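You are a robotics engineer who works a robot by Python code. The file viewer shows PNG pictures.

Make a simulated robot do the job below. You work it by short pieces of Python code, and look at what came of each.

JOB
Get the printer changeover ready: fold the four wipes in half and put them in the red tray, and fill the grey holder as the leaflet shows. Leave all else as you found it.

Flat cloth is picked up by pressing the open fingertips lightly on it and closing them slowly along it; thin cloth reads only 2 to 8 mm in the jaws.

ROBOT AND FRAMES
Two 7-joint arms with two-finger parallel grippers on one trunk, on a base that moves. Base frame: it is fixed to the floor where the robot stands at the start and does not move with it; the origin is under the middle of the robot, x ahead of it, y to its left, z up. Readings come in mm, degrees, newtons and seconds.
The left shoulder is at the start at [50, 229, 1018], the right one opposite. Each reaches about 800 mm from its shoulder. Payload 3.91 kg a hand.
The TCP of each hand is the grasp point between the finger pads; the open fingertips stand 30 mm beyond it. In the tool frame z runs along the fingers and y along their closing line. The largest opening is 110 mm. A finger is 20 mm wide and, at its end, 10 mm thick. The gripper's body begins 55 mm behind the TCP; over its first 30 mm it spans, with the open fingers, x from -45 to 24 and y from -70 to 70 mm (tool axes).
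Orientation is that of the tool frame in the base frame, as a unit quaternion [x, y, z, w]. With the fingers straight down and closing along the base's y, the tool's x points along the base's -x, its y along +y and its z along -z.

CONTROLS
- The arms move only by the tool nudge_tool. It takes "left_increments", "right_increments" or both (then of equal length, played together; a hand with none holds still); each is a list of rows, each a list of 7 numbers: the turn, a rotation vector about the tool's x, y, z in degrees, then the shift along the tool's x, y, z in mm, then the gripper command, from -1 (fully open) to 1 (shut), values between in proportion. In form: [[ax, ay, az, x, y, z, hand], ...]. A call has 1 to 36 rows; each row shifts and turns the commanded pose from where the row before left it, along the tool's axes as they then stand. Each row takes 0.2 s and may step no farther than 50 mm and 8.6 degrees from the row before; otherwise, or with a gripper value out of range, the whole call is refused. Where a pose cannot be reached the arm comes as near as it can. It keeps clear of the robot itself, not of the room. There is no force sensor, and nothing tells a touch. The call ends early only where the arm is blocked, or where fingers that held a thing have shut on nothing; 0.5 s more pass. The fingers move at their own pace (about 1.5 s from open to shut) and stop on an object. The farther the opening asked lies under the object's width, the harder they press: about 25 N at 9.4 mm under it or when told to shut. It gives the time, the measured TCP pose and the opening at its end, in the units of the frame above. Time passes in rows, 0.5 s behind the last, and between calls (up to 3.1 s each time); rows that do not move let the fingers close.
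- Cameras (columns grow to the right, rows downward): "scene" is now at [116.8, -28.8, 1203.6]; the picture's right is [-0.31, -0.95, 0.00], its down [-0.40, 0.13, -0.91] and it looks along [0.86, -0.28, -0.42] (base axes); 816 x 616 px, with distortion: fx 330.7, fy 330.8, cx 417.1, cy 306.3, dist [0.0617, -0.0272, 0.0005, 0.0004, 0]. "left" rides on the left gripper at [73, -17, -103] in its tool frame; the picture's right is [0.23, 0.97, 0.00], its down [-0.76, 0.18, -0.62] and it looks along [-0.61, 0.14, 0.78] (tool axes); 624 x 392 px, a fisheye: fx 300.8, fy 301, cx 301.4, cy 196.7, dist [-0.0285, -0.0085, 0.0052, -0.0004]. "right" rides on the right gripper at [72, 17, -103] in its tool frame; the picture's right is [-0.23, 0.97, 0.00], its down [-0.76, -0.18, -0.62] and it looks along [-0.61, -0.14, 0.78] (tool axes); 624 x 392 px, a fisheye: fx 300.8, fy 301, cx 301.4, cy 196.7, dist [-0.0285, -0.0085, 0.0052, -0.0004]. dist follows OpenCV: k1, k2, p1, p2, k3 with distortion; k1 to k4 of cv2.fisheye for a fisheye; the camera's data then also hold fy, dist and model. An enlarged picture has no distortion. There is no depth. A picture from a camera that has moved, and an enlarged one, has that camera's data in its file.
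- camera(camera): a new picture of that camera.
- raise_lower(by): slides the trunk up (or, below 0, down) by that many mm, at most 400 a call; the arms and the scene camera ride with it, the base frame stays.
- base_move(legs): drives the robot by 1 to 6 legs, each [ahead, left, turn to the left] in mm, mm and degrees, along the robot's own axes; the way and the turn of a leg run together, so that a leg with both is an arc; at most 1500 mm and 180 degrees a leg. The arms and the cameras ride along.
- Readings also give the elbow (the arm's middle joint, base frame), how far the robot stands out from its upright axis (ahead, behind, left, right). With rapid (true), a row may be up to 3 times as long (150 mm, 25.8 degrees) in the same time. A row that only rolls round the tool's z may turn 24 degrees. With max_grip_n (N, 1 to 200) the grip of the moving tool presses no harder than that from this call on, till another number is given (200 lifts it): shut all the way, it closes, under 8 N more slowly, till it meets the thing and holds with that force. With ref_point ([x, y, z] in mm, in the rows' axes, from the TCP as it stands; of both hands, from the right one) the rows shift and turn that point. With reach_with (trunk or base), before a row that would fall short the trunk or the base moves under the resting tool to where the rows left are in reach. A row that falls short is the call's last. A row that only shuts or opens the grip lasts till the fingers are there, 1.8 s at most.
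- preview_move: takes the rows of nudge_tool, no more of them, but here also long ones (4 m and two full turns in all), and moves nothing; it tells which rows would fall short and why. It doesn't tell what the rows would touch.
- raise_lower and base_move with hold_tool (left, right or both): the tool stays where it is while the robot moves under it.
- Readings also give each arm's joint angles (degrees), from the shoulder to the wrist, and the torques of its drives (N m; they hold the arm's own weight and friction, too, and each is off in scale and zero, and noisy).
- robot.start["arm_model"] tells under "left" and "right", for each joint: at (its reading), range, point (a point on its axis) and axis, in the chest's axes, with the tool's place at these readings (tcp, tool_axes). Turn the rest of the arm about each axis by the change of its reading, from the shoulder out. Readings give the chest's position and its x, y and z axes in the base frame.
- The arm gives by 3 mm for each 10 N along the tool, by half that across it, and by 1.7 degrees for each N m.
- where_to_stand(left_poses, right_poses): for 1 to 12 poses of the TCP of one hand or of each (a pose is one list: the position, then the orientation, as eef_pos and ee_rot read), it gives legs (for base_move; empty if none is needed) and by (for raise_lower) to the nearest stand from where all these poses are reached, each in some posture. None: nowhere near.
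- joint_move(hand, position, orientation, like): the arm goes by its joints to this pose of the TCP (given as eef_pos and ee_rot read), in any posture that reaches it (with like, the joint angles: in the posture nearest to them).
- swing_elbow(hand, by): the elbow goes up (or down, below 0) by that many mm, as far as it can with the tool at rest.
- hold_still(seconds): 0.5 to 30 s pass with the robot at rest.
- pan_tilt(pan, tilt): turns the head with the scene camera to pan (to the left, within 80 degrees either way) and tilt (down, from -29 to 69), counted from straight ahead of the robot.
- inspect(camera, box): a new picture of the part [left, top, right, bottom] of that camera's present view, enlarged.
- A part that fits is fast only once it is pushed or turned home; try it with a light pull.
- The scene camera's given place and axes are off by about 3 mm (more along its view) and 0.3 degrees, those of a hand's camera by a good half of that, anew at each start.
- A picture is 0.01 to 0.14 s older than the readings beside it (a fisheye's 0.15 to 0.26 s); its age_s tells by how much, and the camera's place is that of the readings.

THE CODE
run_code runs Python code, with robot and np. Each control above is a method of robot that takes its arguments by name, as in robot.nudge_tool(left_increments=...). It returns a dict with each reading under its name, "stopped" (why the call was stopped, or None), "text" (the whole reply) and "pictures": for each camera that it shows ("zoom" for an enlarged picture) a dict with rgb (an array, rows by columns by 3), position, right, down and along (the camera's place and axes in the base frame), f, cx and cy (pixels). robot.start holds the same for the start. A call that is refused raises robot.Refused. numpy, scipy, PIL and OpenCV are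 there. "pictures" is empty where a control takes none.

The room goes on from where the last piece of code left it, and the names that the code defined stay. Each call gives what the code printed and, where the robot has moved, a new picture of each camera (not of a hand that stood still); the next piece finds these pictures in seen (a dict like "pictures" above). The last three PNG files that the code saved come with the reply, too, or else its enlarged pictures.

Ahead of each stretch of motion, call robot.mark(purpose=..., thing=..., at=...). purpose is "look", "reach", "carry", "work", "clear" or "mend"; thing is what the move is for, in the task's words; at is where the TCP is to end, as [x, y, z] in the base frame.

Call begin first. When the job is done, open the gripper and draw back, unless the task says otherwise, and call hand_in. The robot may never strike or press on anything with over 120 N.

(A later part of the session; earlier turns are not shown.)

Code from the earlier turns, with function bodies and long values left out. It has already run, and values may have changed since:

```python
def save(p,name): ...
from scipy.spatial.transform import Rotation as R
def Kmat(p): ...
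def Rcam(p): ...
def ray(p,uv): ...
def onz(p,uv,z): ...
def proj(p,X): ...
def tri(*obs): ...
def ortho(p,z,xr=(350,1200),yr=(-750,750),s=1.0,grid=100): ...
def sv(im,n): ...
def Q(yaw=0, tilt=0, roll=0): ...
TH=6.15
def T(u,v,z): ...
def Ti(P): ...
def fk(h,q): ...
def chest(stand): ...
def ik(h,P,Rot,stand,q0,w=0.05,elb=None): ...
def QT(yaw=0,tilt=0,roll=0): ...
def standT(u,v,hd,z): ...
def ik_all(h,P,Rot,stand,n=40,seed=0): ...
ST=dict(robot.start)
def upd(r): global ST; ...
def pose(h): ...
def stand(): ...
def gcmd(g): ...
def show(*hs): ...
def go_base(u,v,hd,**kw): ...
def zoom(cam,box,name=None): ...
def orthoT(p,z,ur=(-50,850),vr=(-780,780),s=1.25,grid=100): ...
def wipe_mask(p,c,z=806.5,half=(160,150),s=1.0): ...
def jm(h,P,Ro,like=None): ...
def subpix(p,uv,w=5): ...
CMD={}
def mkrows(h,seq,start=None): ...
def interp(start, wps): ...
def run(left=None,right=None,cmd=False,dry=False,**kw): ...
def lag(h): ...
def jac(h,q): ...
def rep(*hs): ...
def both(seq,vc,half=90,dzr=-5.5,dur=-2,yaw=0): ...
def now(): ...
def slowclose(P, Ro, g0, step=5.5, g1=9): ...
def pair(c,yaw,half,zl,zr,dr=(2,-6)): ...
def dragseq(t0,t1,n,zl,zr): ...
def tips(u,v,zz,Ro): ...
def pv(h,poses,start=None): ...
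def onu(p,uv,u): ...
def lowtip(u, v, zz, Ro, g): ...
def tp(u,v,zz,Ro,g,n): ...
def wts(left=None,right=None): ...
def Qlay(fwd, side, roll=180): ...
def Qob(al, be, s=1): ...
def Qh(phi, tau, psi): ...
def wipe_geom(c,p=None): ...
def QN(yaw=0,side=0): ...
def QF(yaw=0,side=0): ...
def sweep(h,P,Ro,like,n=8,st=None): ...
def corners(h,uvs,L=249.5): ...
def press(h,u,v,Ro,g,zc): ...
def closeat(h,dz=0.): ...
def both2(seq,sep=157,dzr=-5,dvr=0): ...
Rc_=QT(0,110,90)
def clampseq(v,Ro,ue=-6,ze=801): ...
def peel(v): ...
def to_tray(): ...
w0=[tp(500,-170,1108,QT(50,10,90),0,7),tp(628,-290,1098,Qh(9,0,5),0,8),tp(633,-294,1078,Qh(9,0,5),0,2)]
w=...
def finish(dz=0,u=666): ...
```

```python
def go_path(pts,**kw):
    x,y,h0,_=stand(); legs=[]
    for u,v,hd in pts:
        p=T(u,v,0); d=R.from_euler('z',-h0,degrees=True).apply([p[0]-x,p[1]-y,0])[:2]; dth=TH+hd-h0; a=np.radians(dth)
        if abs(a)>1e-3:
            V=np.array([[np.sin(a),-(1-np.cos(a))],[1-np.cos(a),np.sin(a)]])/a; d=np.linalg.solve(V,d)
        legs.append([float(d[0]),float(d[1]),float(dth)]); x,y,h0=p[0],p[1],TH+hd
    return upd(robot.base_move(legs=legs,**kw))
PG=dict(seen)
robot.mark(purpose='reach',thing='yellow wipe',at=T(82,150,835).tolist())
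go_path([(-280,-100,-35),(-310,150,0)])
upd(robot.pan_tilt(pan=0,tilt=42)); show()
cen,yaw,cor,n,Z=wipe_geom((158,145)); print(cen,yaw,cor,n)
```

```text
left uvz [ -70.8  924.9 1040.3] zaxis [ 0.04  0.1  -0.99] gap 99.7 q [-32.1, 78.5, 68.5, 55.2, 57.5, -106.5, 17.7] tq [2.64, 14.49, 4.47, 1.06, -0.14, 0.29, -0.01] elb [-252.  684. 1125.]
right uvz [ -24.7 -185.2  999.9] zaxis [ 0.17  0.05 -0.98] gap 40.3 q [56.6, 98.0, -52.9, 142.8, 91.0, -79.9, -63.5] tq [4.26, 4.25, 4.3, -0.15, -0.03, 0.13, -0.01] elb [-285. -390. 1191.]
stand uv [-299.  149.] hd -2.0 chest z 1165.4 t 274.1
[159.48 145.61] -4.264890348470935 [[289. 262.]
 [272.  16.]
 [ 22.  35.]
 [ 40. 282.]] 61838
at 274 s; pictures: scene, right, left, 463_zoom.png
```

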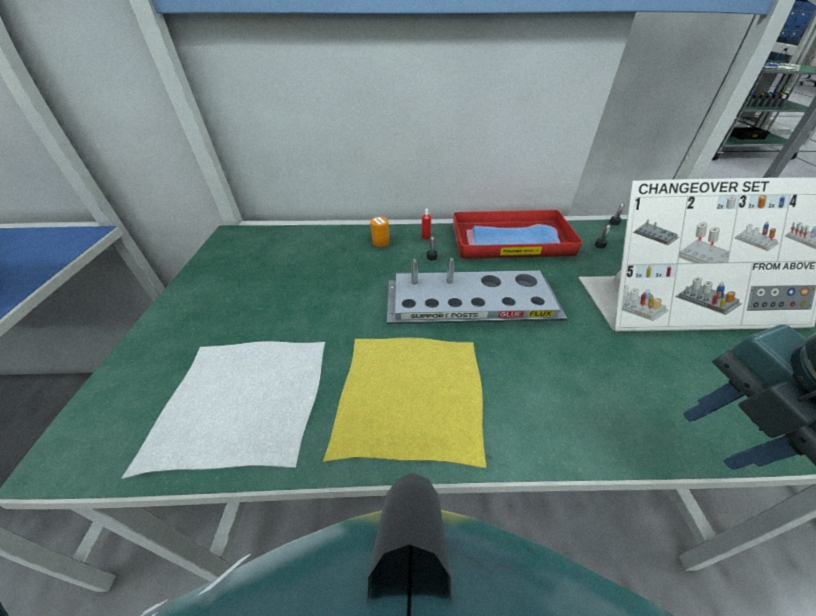

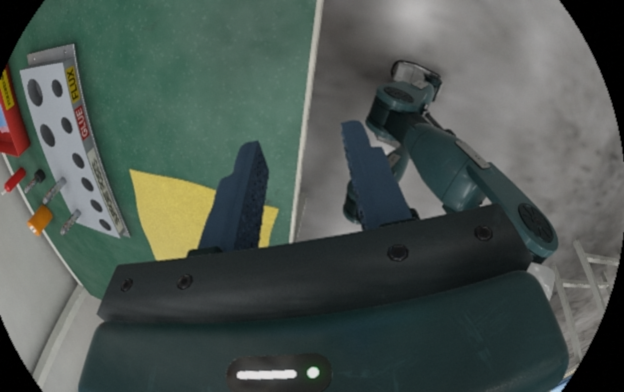

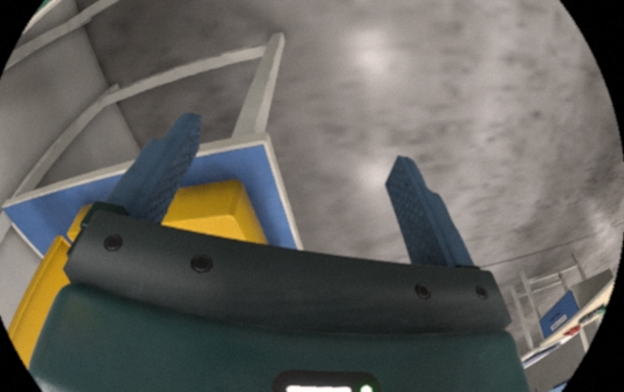

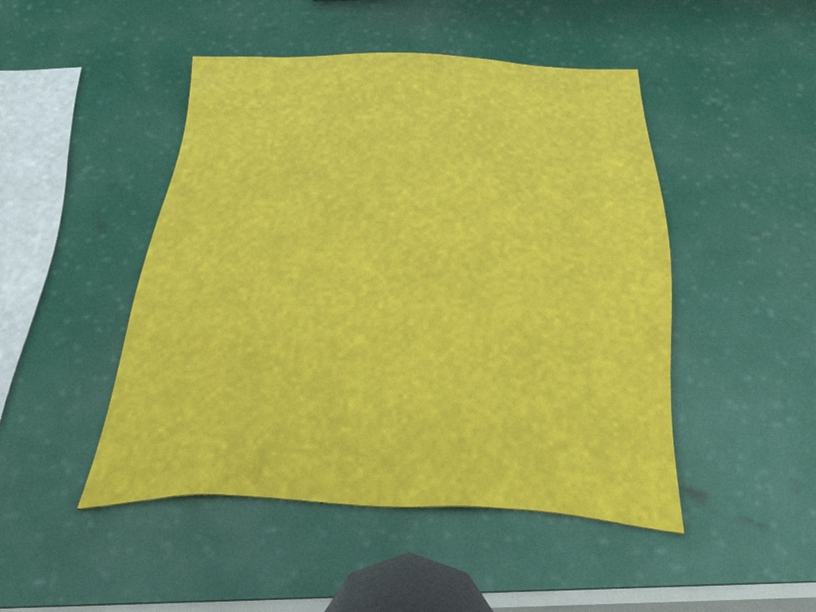

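```python
ZH2=zoom('scene',[365,195,590,335]); ZH2b=zoom('scene',[560,190,640,260])
def hover(vn,vf,yw):
    jm('left',T(80,vn+18,975),QN(yw),[70,14,-75,97,65,-104,72])
    wl=[(T(80,vn+3,930),QN(yw,-0.4),46,10),(T(80,vn,880),QN(yw,-0.4),46,6)]
    wr=[(T(140,vf-150,1000),QT(60,5,-90),46,7),(T(220,vf-30,960),QF(yw-8),46,5),(T(239,vf,876),QF(yw),46,4)]
    run(left=wl,right=wr); show()
hover(146.5,134,-4.4)
```

```text
left uvz [ 79.5 147.2 880.3] zaxis [ 0. -0. -1.] gap 46.4 q [71.2, 18.4, -87.0, 103.9, 71.8, -91.1, 82.0] tq [12.64, 0.21, 5.8, 0.19, -0.06, 0.21, 0.03] elb [  42.  446. 1070.]
right uvz [237.9 135.2 876.1] zaxis [-0.  0. -1.] gap 46.4 q [72.0, 3.3, -77.5, 58.6, 69.0, -90.0, -123.9] tq [16.48, -1.41, 4.75, 2.66, -0.03, 0.07, 0.04] elb [  38.  -88. 1074.]
stand uv [-299.  149.] hd -2.1 chest z 1165.5 t 282.9
at 283 s; pictures: scene, right, left, 465_zoom.png, 466_zoom.png
```

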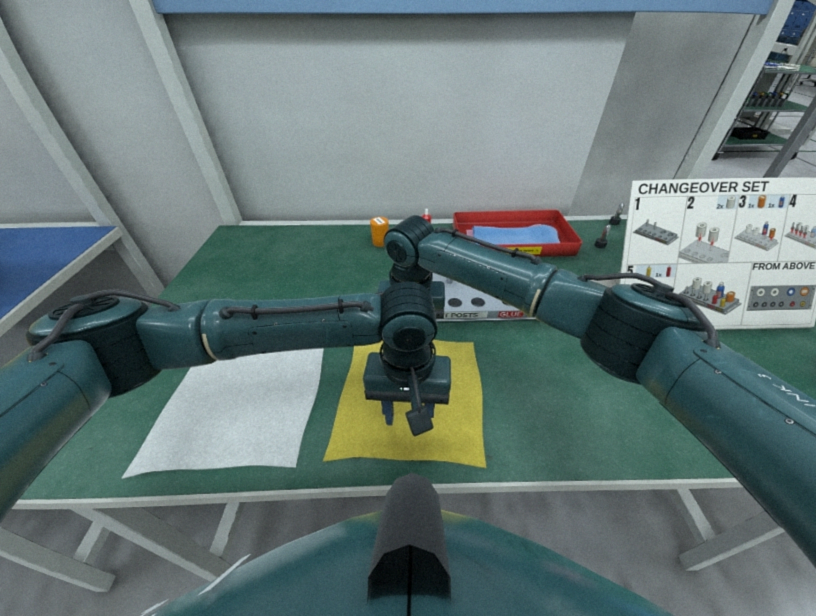

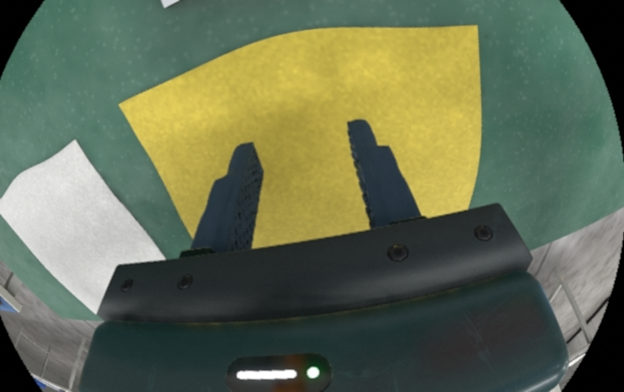

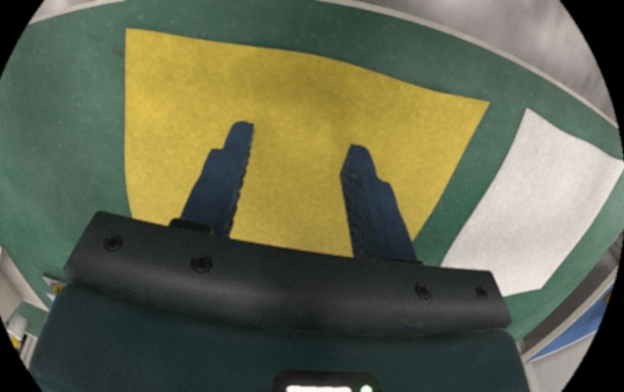

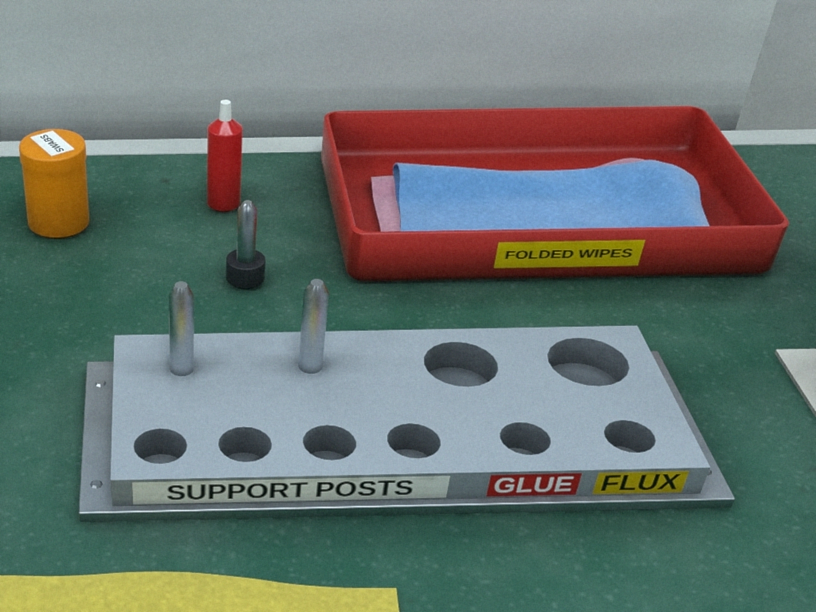

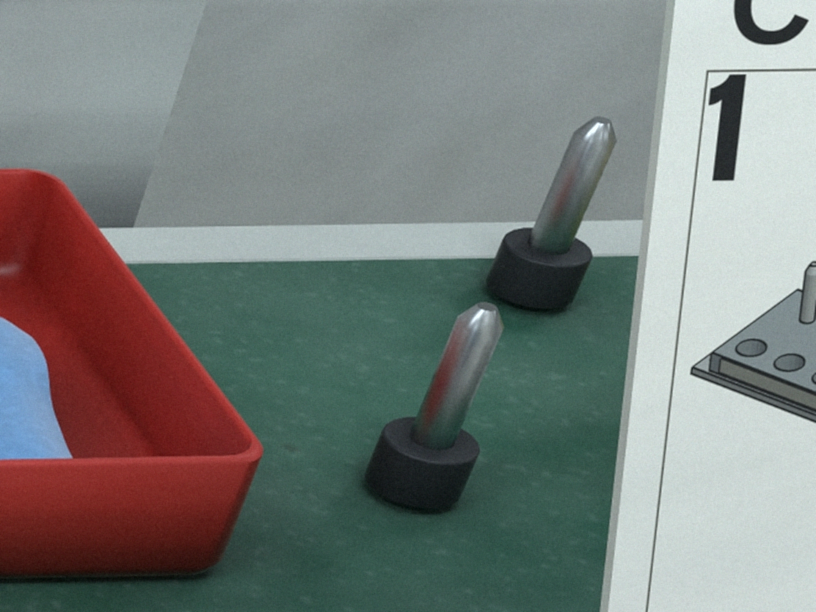

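```python
def pinch_start(lc,rc,zl_=835.3,zr_=830.5):
    XL=corners('left',lc); XR=corners('right',rc)
    a=XL[:,:2].mean(0); b=XR[:,:2].mean(0); d=(b-a)/np.linalg.norm(b-a); yw=np.degrees(np.arctan2(d[1],d[0]))
    pn=a+d*49+[0,-1.5]; pf=b-d*44+[0,-1.5]; print(pn,pf,yw)
    run(left=[(T(*pn,zl_+12),QN(yw,-0.4),46,3),(T(*pn,zl_+3),QN(yw,-0.4),46,2),(T(*pn,zl_-3.5),QN(yw,-0.4),46,2)],
        right=[(T(*pf,zr_+12),QF(yw),46,3),(T(*pf,zr_+3),QF(yw),46,2),(T(*pf,zr_-3.2),QF(yw),46,2)],cmd=True);rep()
    return pn,pf,yw
pn,pf,yw=pinch_start([(126,28),(490,101)],[(477,25),(118,104)])
robot.mark(purpose='work',thing='yellow wipe',at=T(18,72,846).tolist())
def gaps(gs): return {h:[(*CMD[h],g,1) for g in gs] for h in ('left','right')}
run(**gaps([38,28]),cmd=True);rep()
```

```text
left z 806.5 [[26.6, 27.0], [39.7, 276.1]] mid [ 33.1 151.5]
right z 800.5 [[272.5, 7.0], [293.0, 255.7]] mid [282.7 131.4]
[ 81.97 146.09] [238.86 133.4 ] -4.624321884061952
left uvz [ 81.7 145.8 835.2] lag [-0.3 -0.3  3.4] gap 46.3 tq [10.27, -0.13, 4.55, -0.63, -0.13, 0.39, -0.05]
right uvz [237.9 134.1 830.1] lag [-0.9  0.7  2.8] gap 46.4 tq [14.06, -2.27, 3.55, 2.26, 0.06, 0.13, -0.02]
left uvz [ 82.1 145.4 835.1] lag [ 0.1 -0.6  3.3] gap 25.7 tq [10.89, -0.02, 4.24, -0.78, -0.07, -0.06, -0.01]
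right uvz [237.9 134.2 830.1] lag [-0.9  0.8  2.8] gap 27.7 tq [13.62, -2.32, 3.19, 1.91, 0.04, 0.11, -0.02]
at 290 s; pictures: scene, right, left
```

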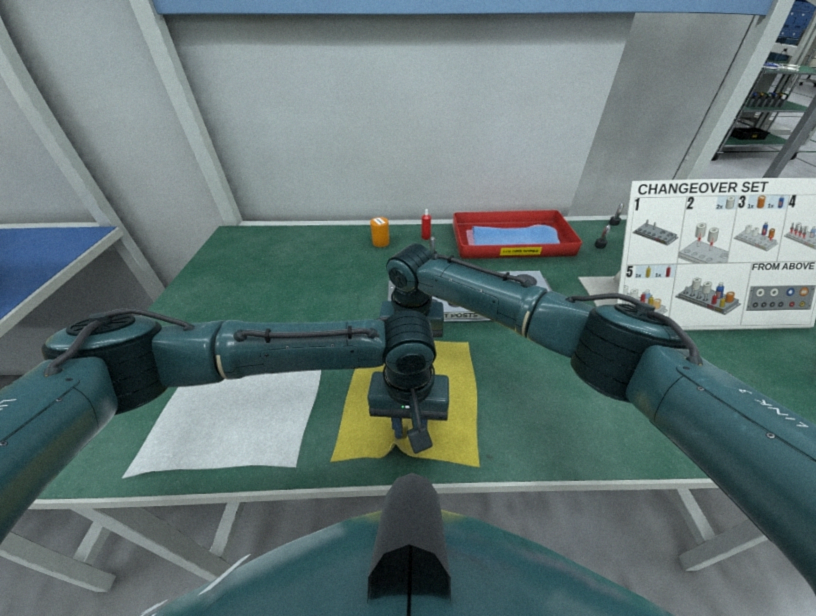

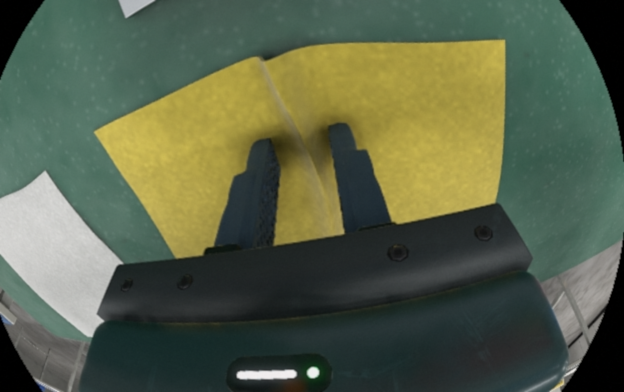

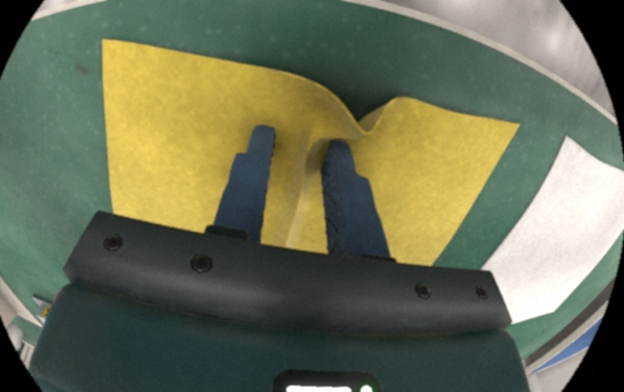

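```python
def close_lift(vtop):
    run(**gaps([17,0]),cmd=True);rep()
    sep=np.linalg.norm(pf-pn)+4
    vm=(pn[1]+pf[1])/2
    b=both2([(55,(vm+vtop)/2-8,925,0,0,5),(18,vtop,982,3,0,6)],sep=sep)
    b['left'].insert(0,(T(*pn,850),QN(yw),0,2)); b['right'].insert(0,(T(*pf,845),QF(yw),0,2))
    if min(ST['left_finger_gap'],ST['right_finger_gap'])>1.5: run(**b,cmd=True);rep()
    return sep
sep=close_lift(212)
zl=zoom('left',[200,0,420,240],'a.png');zr=zoom('right',[190,0,410,200],'b.png'); z=zoom('scene',[290,380,430,520],'c.png')
```

```text
left uvz [ 82.2 145.8 835.1] lag [ 0.2 -0.3  3.3] gap 3.4 tq [10.75, -0.51, 4.39, -0.37, -0.11, 0.36, 0.01]
right uvz [238.  134.5 830. ] lag [-0.9  1.1  2.7] gap 2.2 tq [13.76, -2.1, 3.23, 2.18, 0.1, 0.17, -0.01]
left uvz [ 18.4 212.9 982.9] lag [0.4 0.9 0.9] gap 2.5 tq [11.06, 0.23, 5.46, -1.39, 0.13, 0.12, -0.02]
right uvz [178.6 212.5 977.4] lag [-0.8  0.5  0.4] gap 2.2 tq [15.24, -1.11, 5.44, 2.28, -0.05, 0.08, -0.02]
at 300 s; pictures: scene, right, left, a.png, b.png, c.png
```

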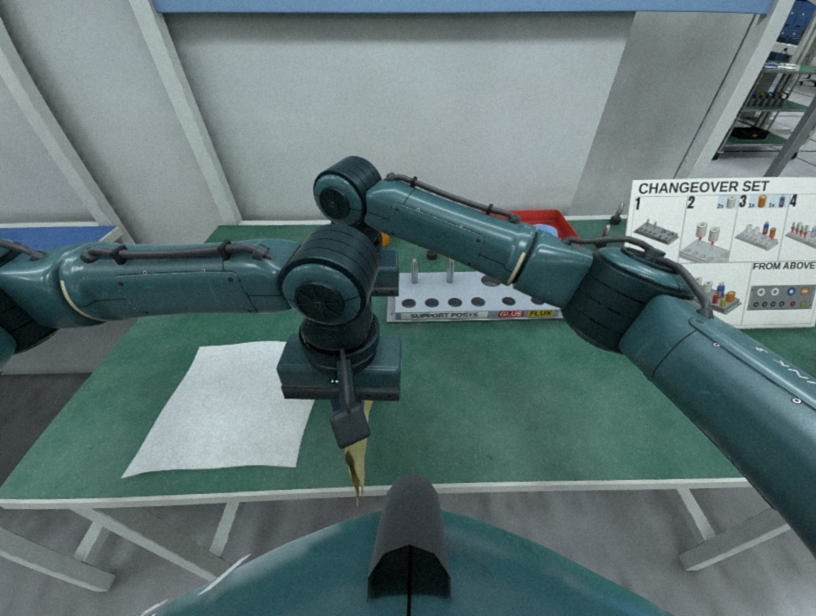

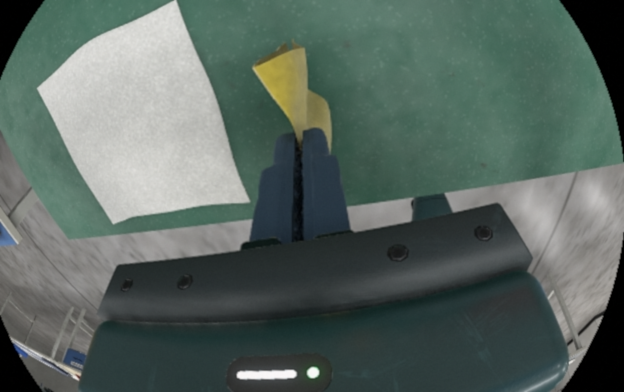

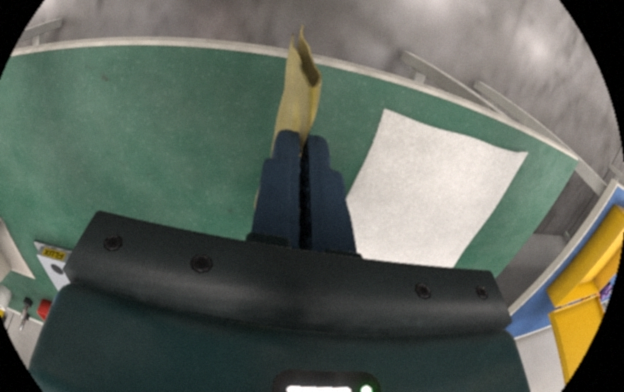

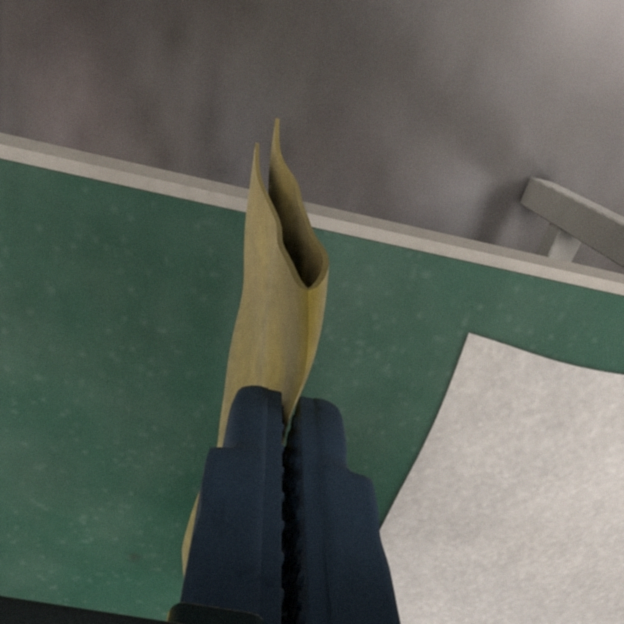

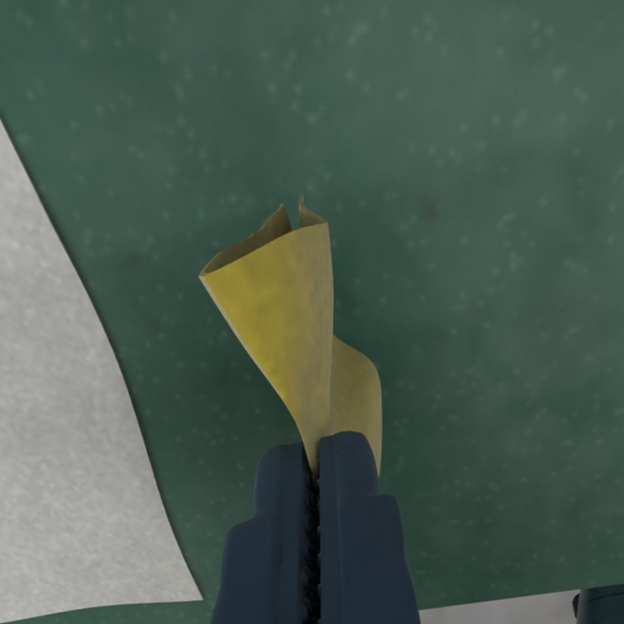

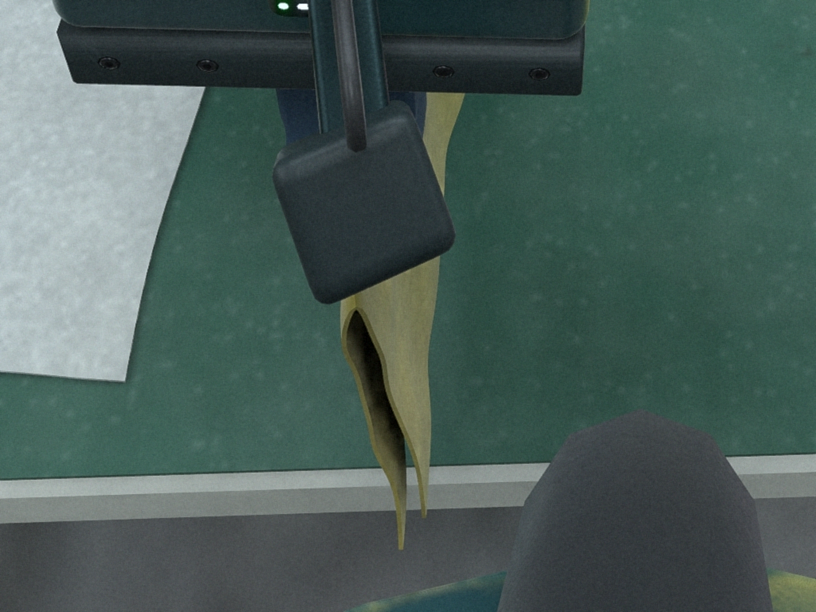

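```python
def lay_release(vt,un,sep,name):
    run(**both2([(un,vt-17,950,10,0,3),(un,vt-60,915,18,0,4),(un,vt-110,872,28,0,5),(un,vt-144,846,36,0,4)],sep=sep),cmd=True);rep()
    robot.mark(purpose='clear',thing=name,at=T(40,vt-40,915).tolist())
    b=both2([(un,vt-148,846,36,20,3),(un,vt-169,858,36,22,3),(un,vt-160,905,25,30,3)],sep=sep)
    b['left']+= [(T(45,vt-60,905),QT(55,10,90),60,7)]
    b['right']+=[(T(175,vt-195,990),QF(0,8),40,3),(T(110,vt-330,1005),QT(55,5,-90),40,4)]
    run(**b,cmd=True);rep()
lay_release(212,18,sep+2,'yellow wipe')
z=zoom('scene',[330,340,520,520],'c.png')
```

```text
left uvz [ 18.   69.2 846. ] lag [0.  1.2 0. ] gap 2.5 tq [11.31, -2.11, 5.38, -0.33, 0.48, -0.25, 0.04]
right uvz [180.8  68.9 841. ] lag [-0.6  0.9  0. ] gap 2.2 tq [14.41, 1.56, 6.07, 3.52, 0.02, 0.81, 0.03]
Traceback (most recent call last):
  File "code92", line 9, in <module>
    lay_release(212,18,sep+2,'yellow wipe')
    ~~~~~~~~~~~^^^^^^^^^^^^^^^^^^^^^^^^^^^^
  File "code92", line 8, in lay_release
    run(**b,cmd=True);rep()
    ~~~^^^^^^^^^^^^^^
  File "code16", line 12, in run
    r=upd(robot.nudge_tool(**a,**kw))
          ~~~~~~~~~~~~~~~~^^^^^^^^^^
Refused: row 13 steps farther than a row can; nothing moved
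at 304 s; pictures: scene, right, left
```

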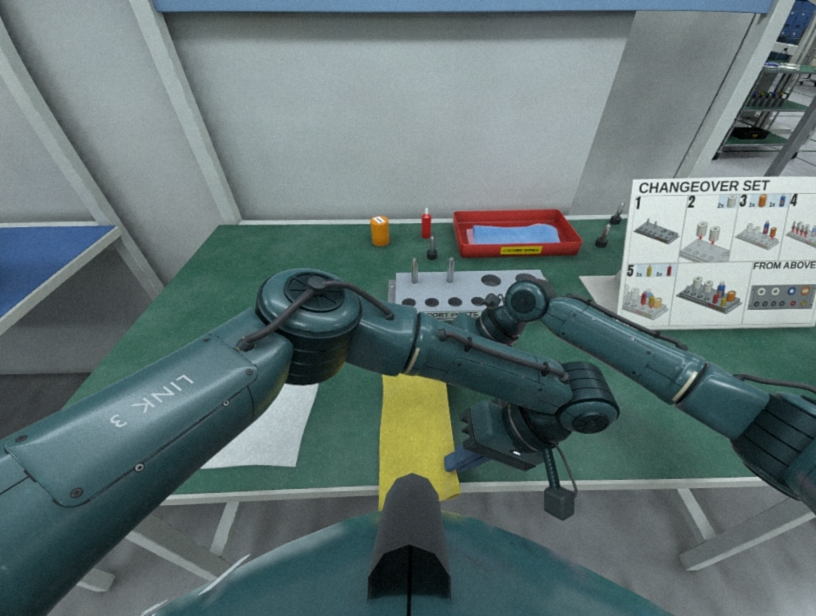

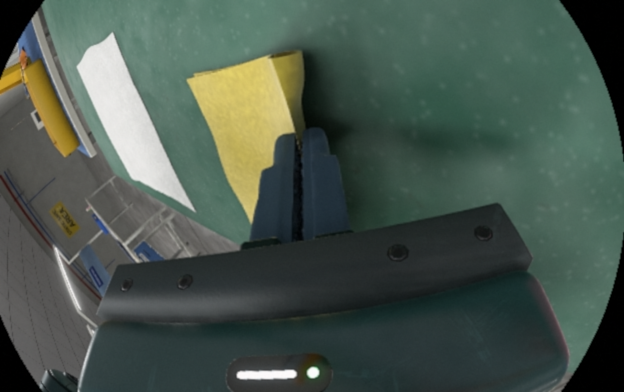

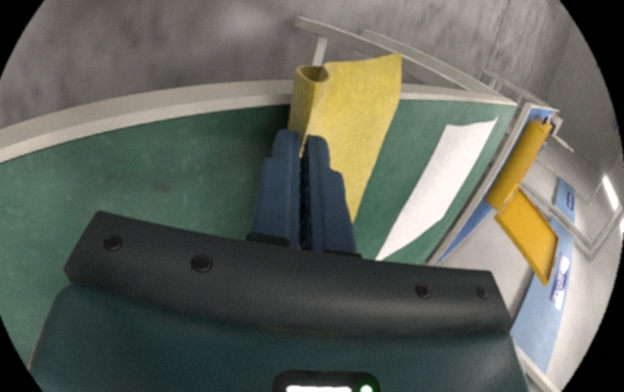

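```python
def release(vt,un,sep,name):
    robot.mark(purpose='clear',thing=name,at=T(45,vt-60,905).tolist())
    b=both2([(un,vt-148,846,36,20,3),(un,vt-169,858,36,22,3),(un,vt-160,905,25,30,3)],sep=sep)
    b['left']+= [(T(45,vt-60,905),QT(55,10,90),60,8)]
    b['right']+=[(T(175,vt-195,990),QF(0,8),40,3),(T(110,vt-330,1005),QT(55,5,-90),40,5)]
    run(**b,cmd=True);rep()
release(212,18,sep+2,'yellow wipe')
def preclamp(vc,name):
    robot.mark(purpose='reach',thing=name,at=T(-36,vc,795).tolist())
    go_base(-480,vc-105,0); show('left')
    run(left=[tp(-88,vc,800,QT(10,50,90),60,9),(lowtip(-55,vc,760,Rc_,56),Rc_,56,8)]);show('left')
    return zoom('left',[150,0,450,230],'a.png'),zoom('scene',[270,290,470,450],'c.png')
zl,z=preclamp(130,'folded yellow wipe')
```

```text
left uvz [ 44.7 152.1 905. ] lag [-0.3  0.1  0. ] gap 59.8 tq [12.17, -0.34, 6.04, -1.04, -0.16, 0.05, 0.01]
right uvz [ 109.8 -118.5 1004.9] lag [-0.2 -0.5 -0.1] gap 40.3 tq [10.88, 2.12, 5.71, 0.96, 0.09, 0.12, -0.06]
left uvz [-132.1   40.3  905.9] zaxis [ 0.1   0.15 -0.98] gap 59.8 q [87.1, 13.2, -101.1, 111.6, 78.9, -89.4, 66.3] tq [12.58, 0.4, 5.93, -1.16, -0.1, 0.03, 0.01] elb [-124.  307. 1147.]
stand uv [-477.   26.] hd 0.3 chest z 1165.9 t 310.7
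PREVIEW: left hand would fall short: row 16, 17 (row 16: the arm would meet the robot's body; short by 3.0 mm and 4.0 degrees; another posture of the arm reaches the last pose; with reach_with the robot looks for a place from which the rows are in reach)
Traceback (most recent call last):
  File "code93", line 14, in <module>
    zl,z=preclamp(130,'folded yellow wipe')
         ~~~~~~~~^^^^^^^^^^^^^^^^^^^^^^^^^^
  File "code93", line 12, in preclamp
    run(left=[tp(-88,vc,800,QT(10,50,90),60,9),(lowtip(-55,vc,760,Rc_,56),Rc_,56,8)]);show('left')
    ~~~^^^^^^^^^^^^^^^^^^^^^^^^^^^^^^^^^^^^^^^^^^^^^^^^^^^^^^^^^^^^^^^^^^^^^^^^^^^^^^
  File "code16", line 11, in run
    print('PREVIEW:',pv['text']); raise RuntimeError('would fall short')
                                  ^^^^^^^^^^^^^^^^^^^^^^^^^^^^^^^^^^^^^^
RuntimeError: would fall short
at 311 s; pictures: scene, right, left
```

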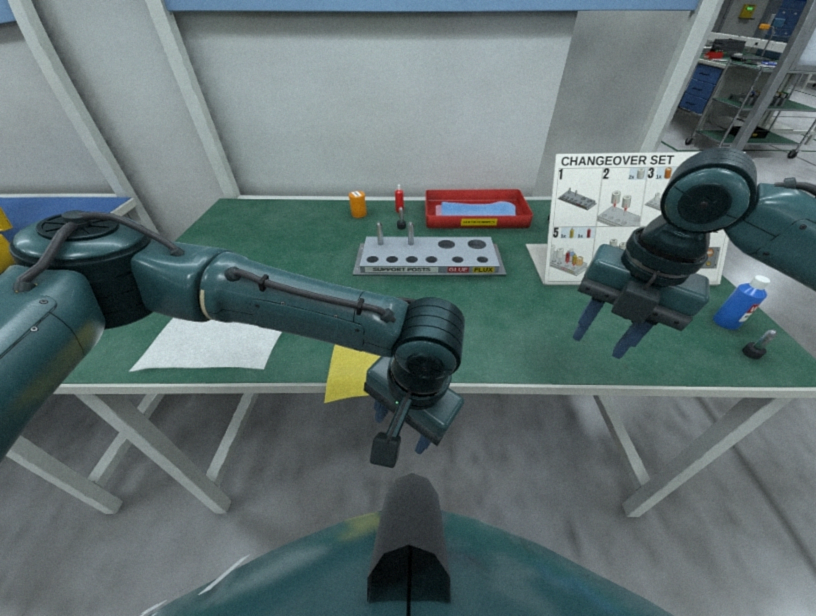

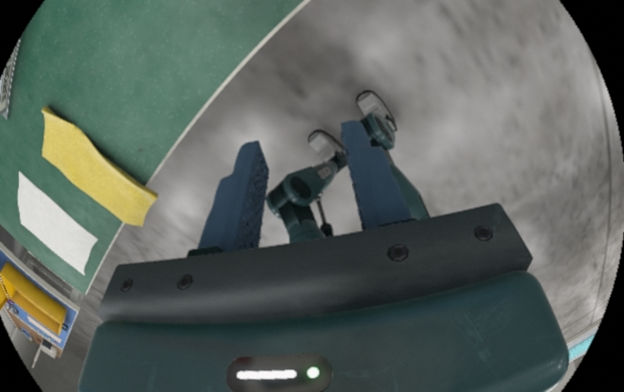

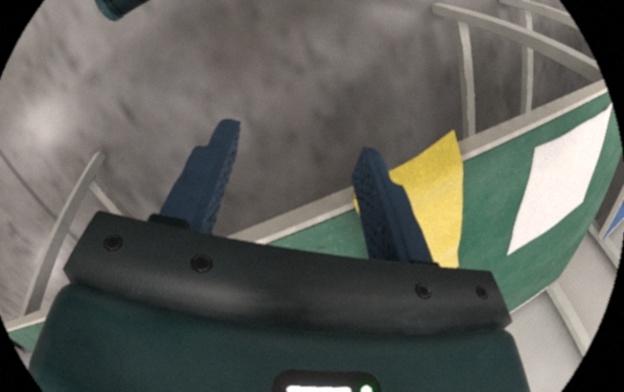

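```python
def preclamp2(vc):
    run(left=[tp(-80,vc,795,QT(10,50,90),60,9),(lowtip(-40,vc,760,Rc_,56),Rc_,56,8)]);show('left')
    return zoom('left',[150,0,450,230],'a.png'),zoom('scene',[270,290,470,450],'c.png')
zl,z=preclamp2(132)
```

```text
left uvz [-78.9 131.6 775.9] zaxis [0.94 0.01 0.34] gap 56.9 q [46.6, 13.8, -133.5, 77.3, -53.2, -115.4, 45.5] tq [9.57, 0.2, 2.85, 0.54, -0.57, -0.37, -0.05] elb [-219.  314.  946.]
stand uv [-478.   25.] hd 0.3 chest z 1165.7 t 314.7
at 315 s; pictures: scene, left, a.png, c.png
```

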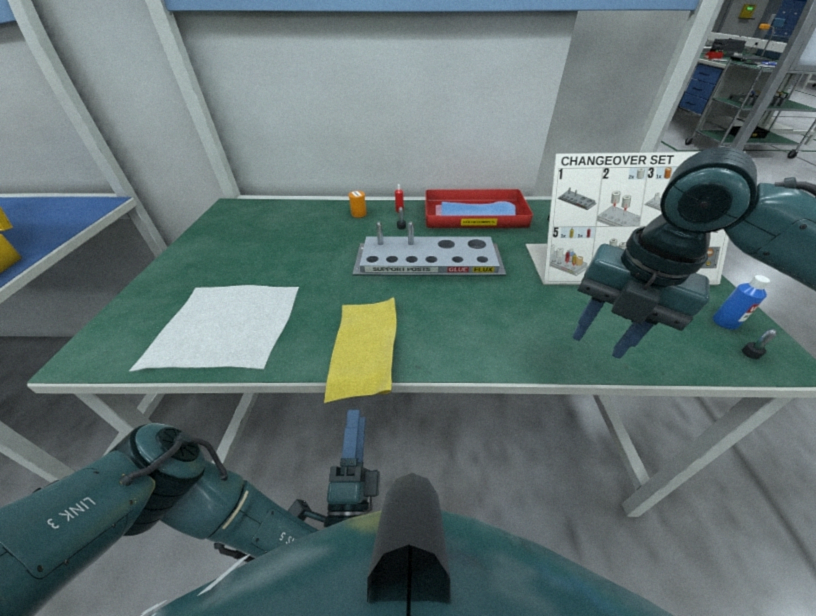

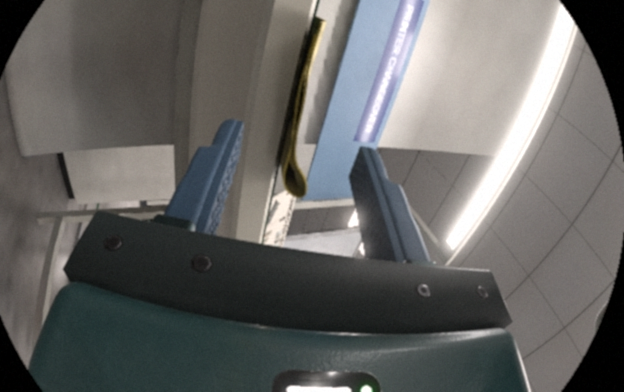

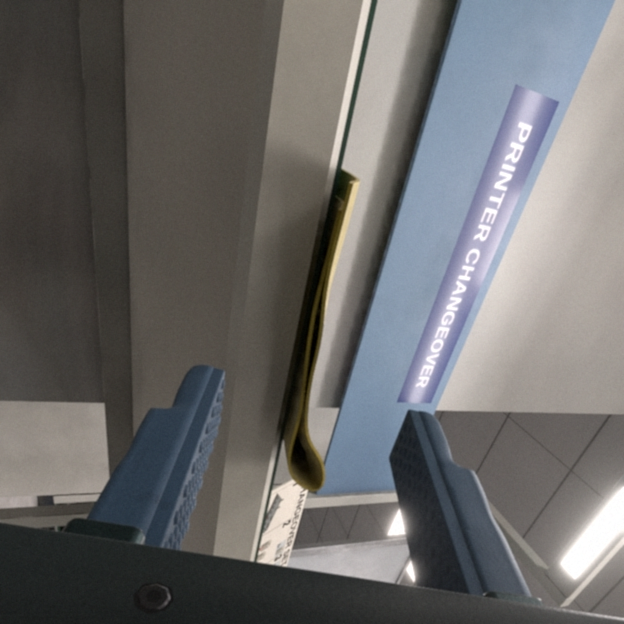

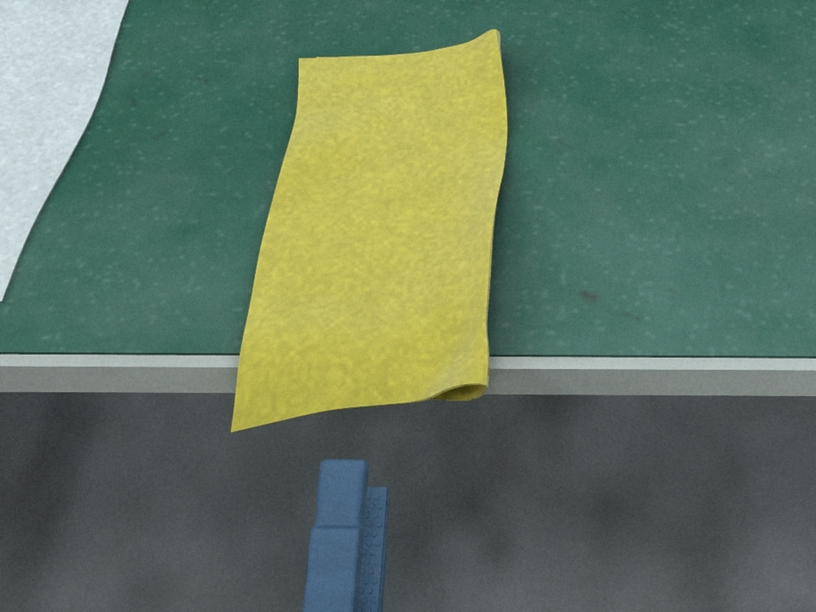

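```python
def clamp_at(z,px):
    m=Ti(onz(z,px,801)); e=Ti(onz(z,[(200,px[1]-54),(560,px[1]-52)],805)); print('mid edge',m,'bench',e[:,0])
    run(left=clampseq(m[1]-1.5,Rc_),cmd=True);rep('left')
    return m[1]-1.5
vc=clamp_at(z,(360,407))
zl=zoom('left',[150,0,450,230],'a.png'); z=zoom('scene',[270,290,470,450],'c.png')
```

```text
mid edge [-26.27 134.1  801.  ] bench [0.81 0.79]
left uvz [-35.2 132.5 793. ] lag [-0.7 -0.1  0.3] gap 2.7 tq [9.44, 0.9, 3.32, 1.08, -0.75, -0.36, -0.04]
at 318 s; pictures: scene, left, a.png, c.png
```

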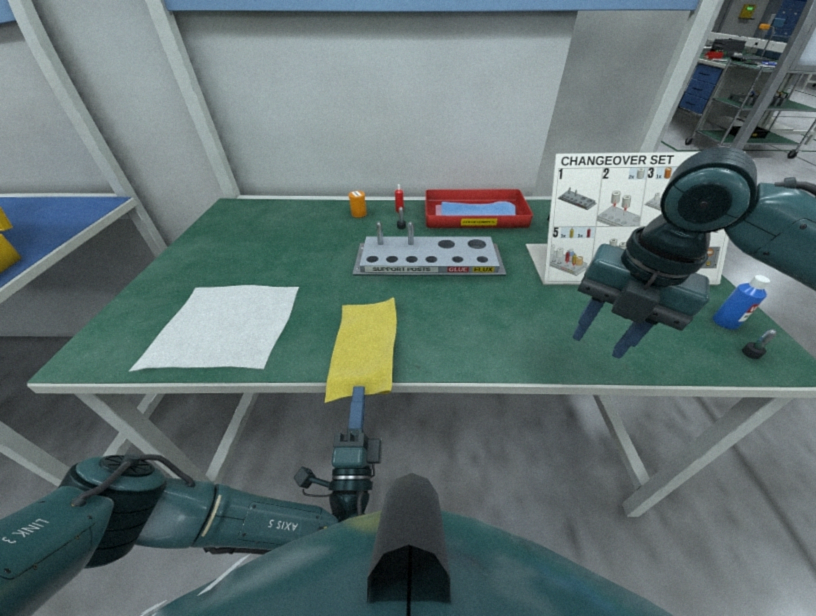

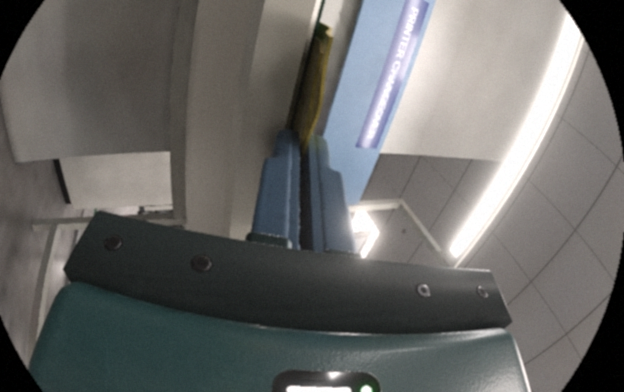

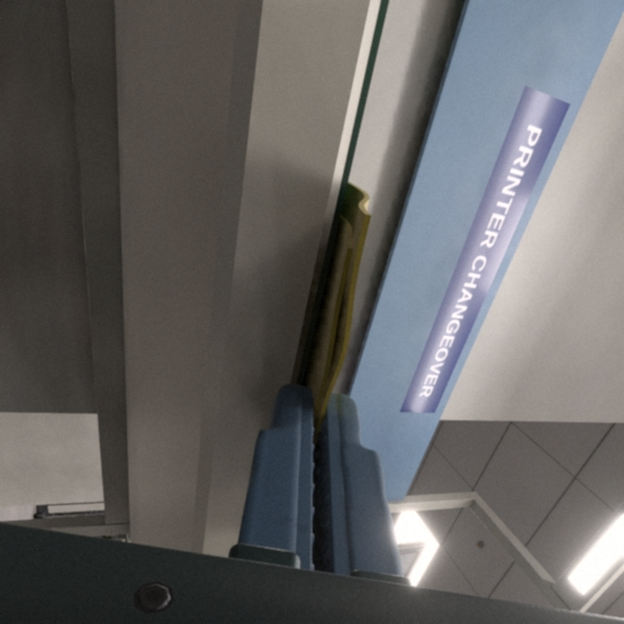

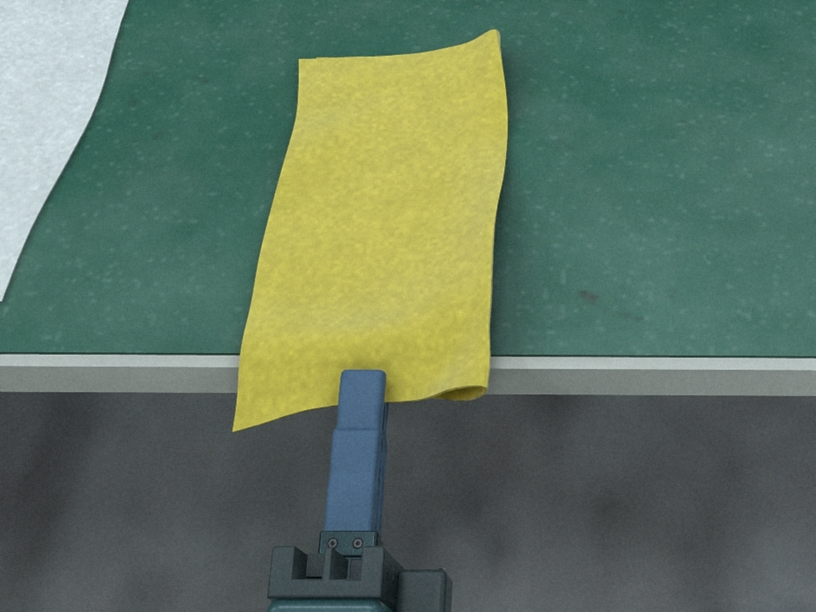

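```python
robot.mark(purpose='carry',thing='folded yellow wipe',at=T(655,-70,872).tolist())
peel(vc);rep('left')
assert ST['left_finger_gap']>1.5
to_tray()
w0=[tp(500,-170,1108,QT(50,10,90),0,7),tp(631,-292,1098,Qh(9,0,5),0,8),tp(637,-298,1080,Qh(10,0,5),0,2)]
run(left=w0);show('left')
z=zoom('scene',[200,180,400,350],'c.png'); zl=zoom('left',[180,0,420,200],'a.png')
```

```text
left uvz [  95.2  139.1 1137.1] lag [-0.8 -1.5 -0.2] gap 2.7 tq [16.07, 0.82, 5.56, -1.07, -0.29, 0.31, -0.01]
left uvz [ 360.1  -77.4 1137.1] zaxis [ 0.21  0.01 -0.98] gap 2.7 q [96.5, 134.9, -58.7, 118.2, 93.1, -115.8, -41.5] tq [-3.53, -0.79, 4.96, -2.54, -0.24, 0.27, 0.0] elb [ 153.  105. 1153.]
stand uv [-206. -229.] hd -65.9 chest z 1165.7 t 337.3
left uvz [ 631.9 -298.  1109.2] zaxis [ 0.17  0.01 -0.98] gap 2.5 q [-48.8, 120.6, 23.5, 27.6, 119.9, -86.1, 28.7] tq [9.82, 10.29, 3.06, -5.0, -0.08, 0.22, 0.01] elb [ 321. -196. 1260.]
stand uv [-206. -229.] hd -65.9 chest z 1165.6 t 341.2
at 342 s; pictures: scene, right, left, c.png, a.png
```

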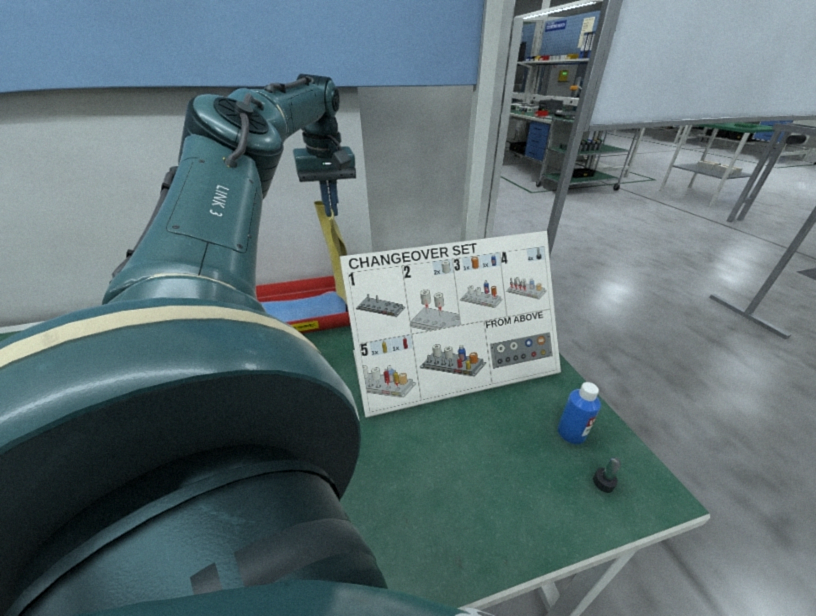

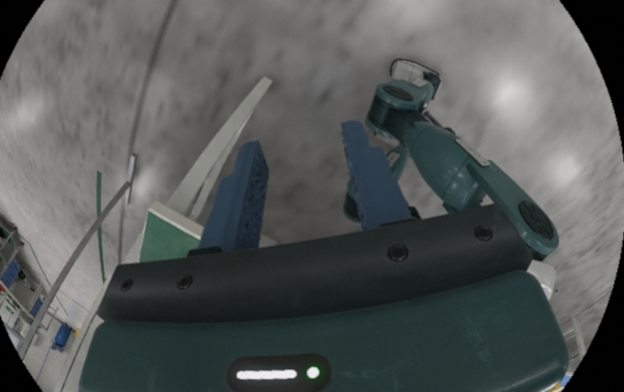

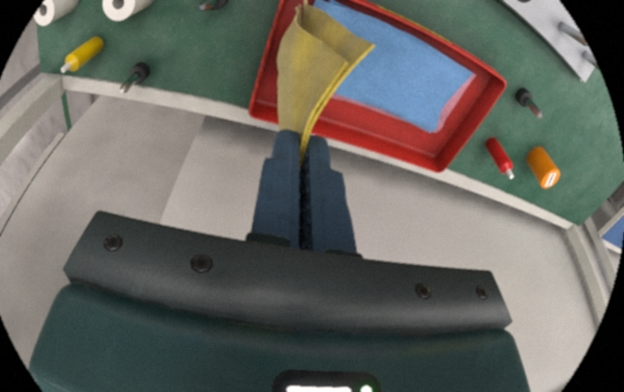

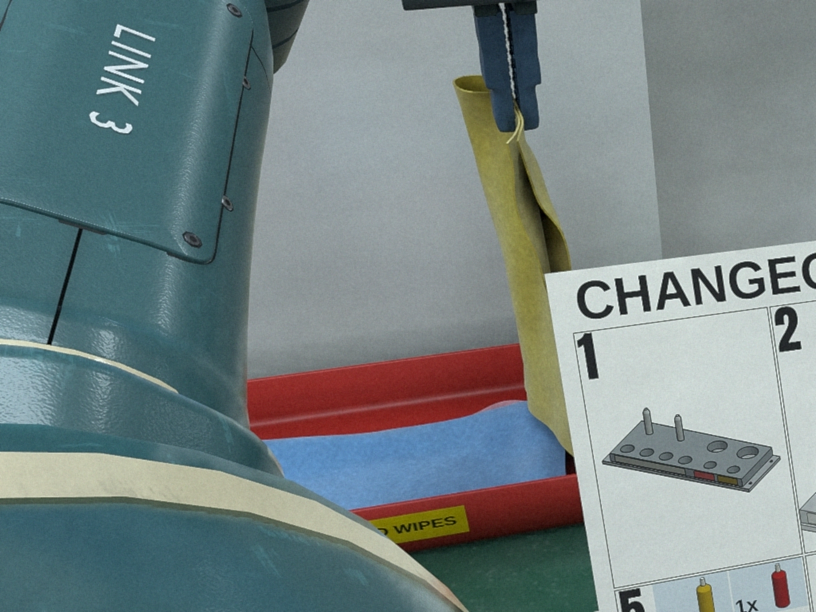

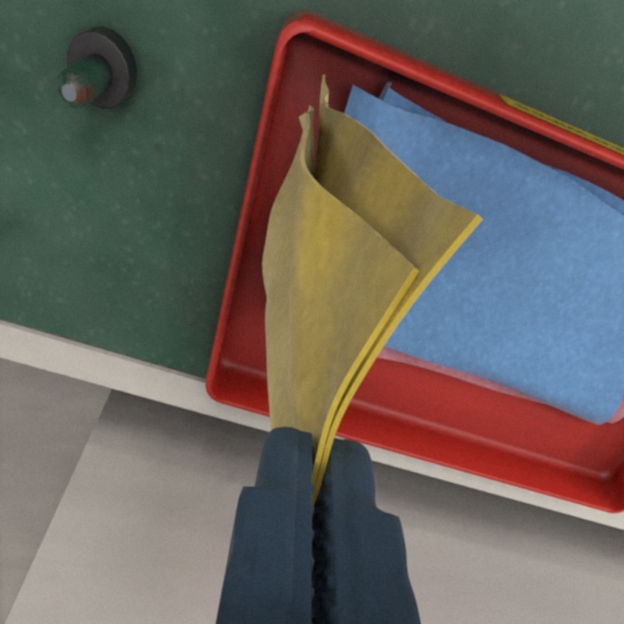

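```python
def lay_tray(dz=0,dv=0):
    w=[tp(640,-289+dv,1066+dz,Qh(10,0,5),0,2),tp(643,-256+dv,1036+dz,Qh(11,0,3),0,3),tp(647,-226+dv,1000+dz,Qh(13,0,0),0,3),tp(655,-177+dv,946+dz,Qh(15,5,-6),0,4),tp(663,-127+dv,897+dz,Qob(-21,88),0,4),tp(667,-97+dv,868+dz,Qob(-26,87),0,3)]
    run(left=w,cmd=True);show('left')
lay_tray()
zl=zoom('left',[60,0,460,260],'a.png');z=zoom('scene',[210,230,370,350],'c.png')
```

```text
left uvz [656.2 -89.4 894.8] zaxis [ 0.38 -0.23 -0.9 ] gap 2.5 q [-19.3, 68.0, 49.4, 42.1, 67.6, -69.2, -22.5] tq [1.68, 17.08, 3.8, 2.08, -0.01, 0.43, 0.04] elb [ 284.  -39. 1065.]
stand uv [-206. -229.] hd -65.9 chest z 1165.6 t 346.3
at 347 s; pictures: scene, left, a.png, c.png
```

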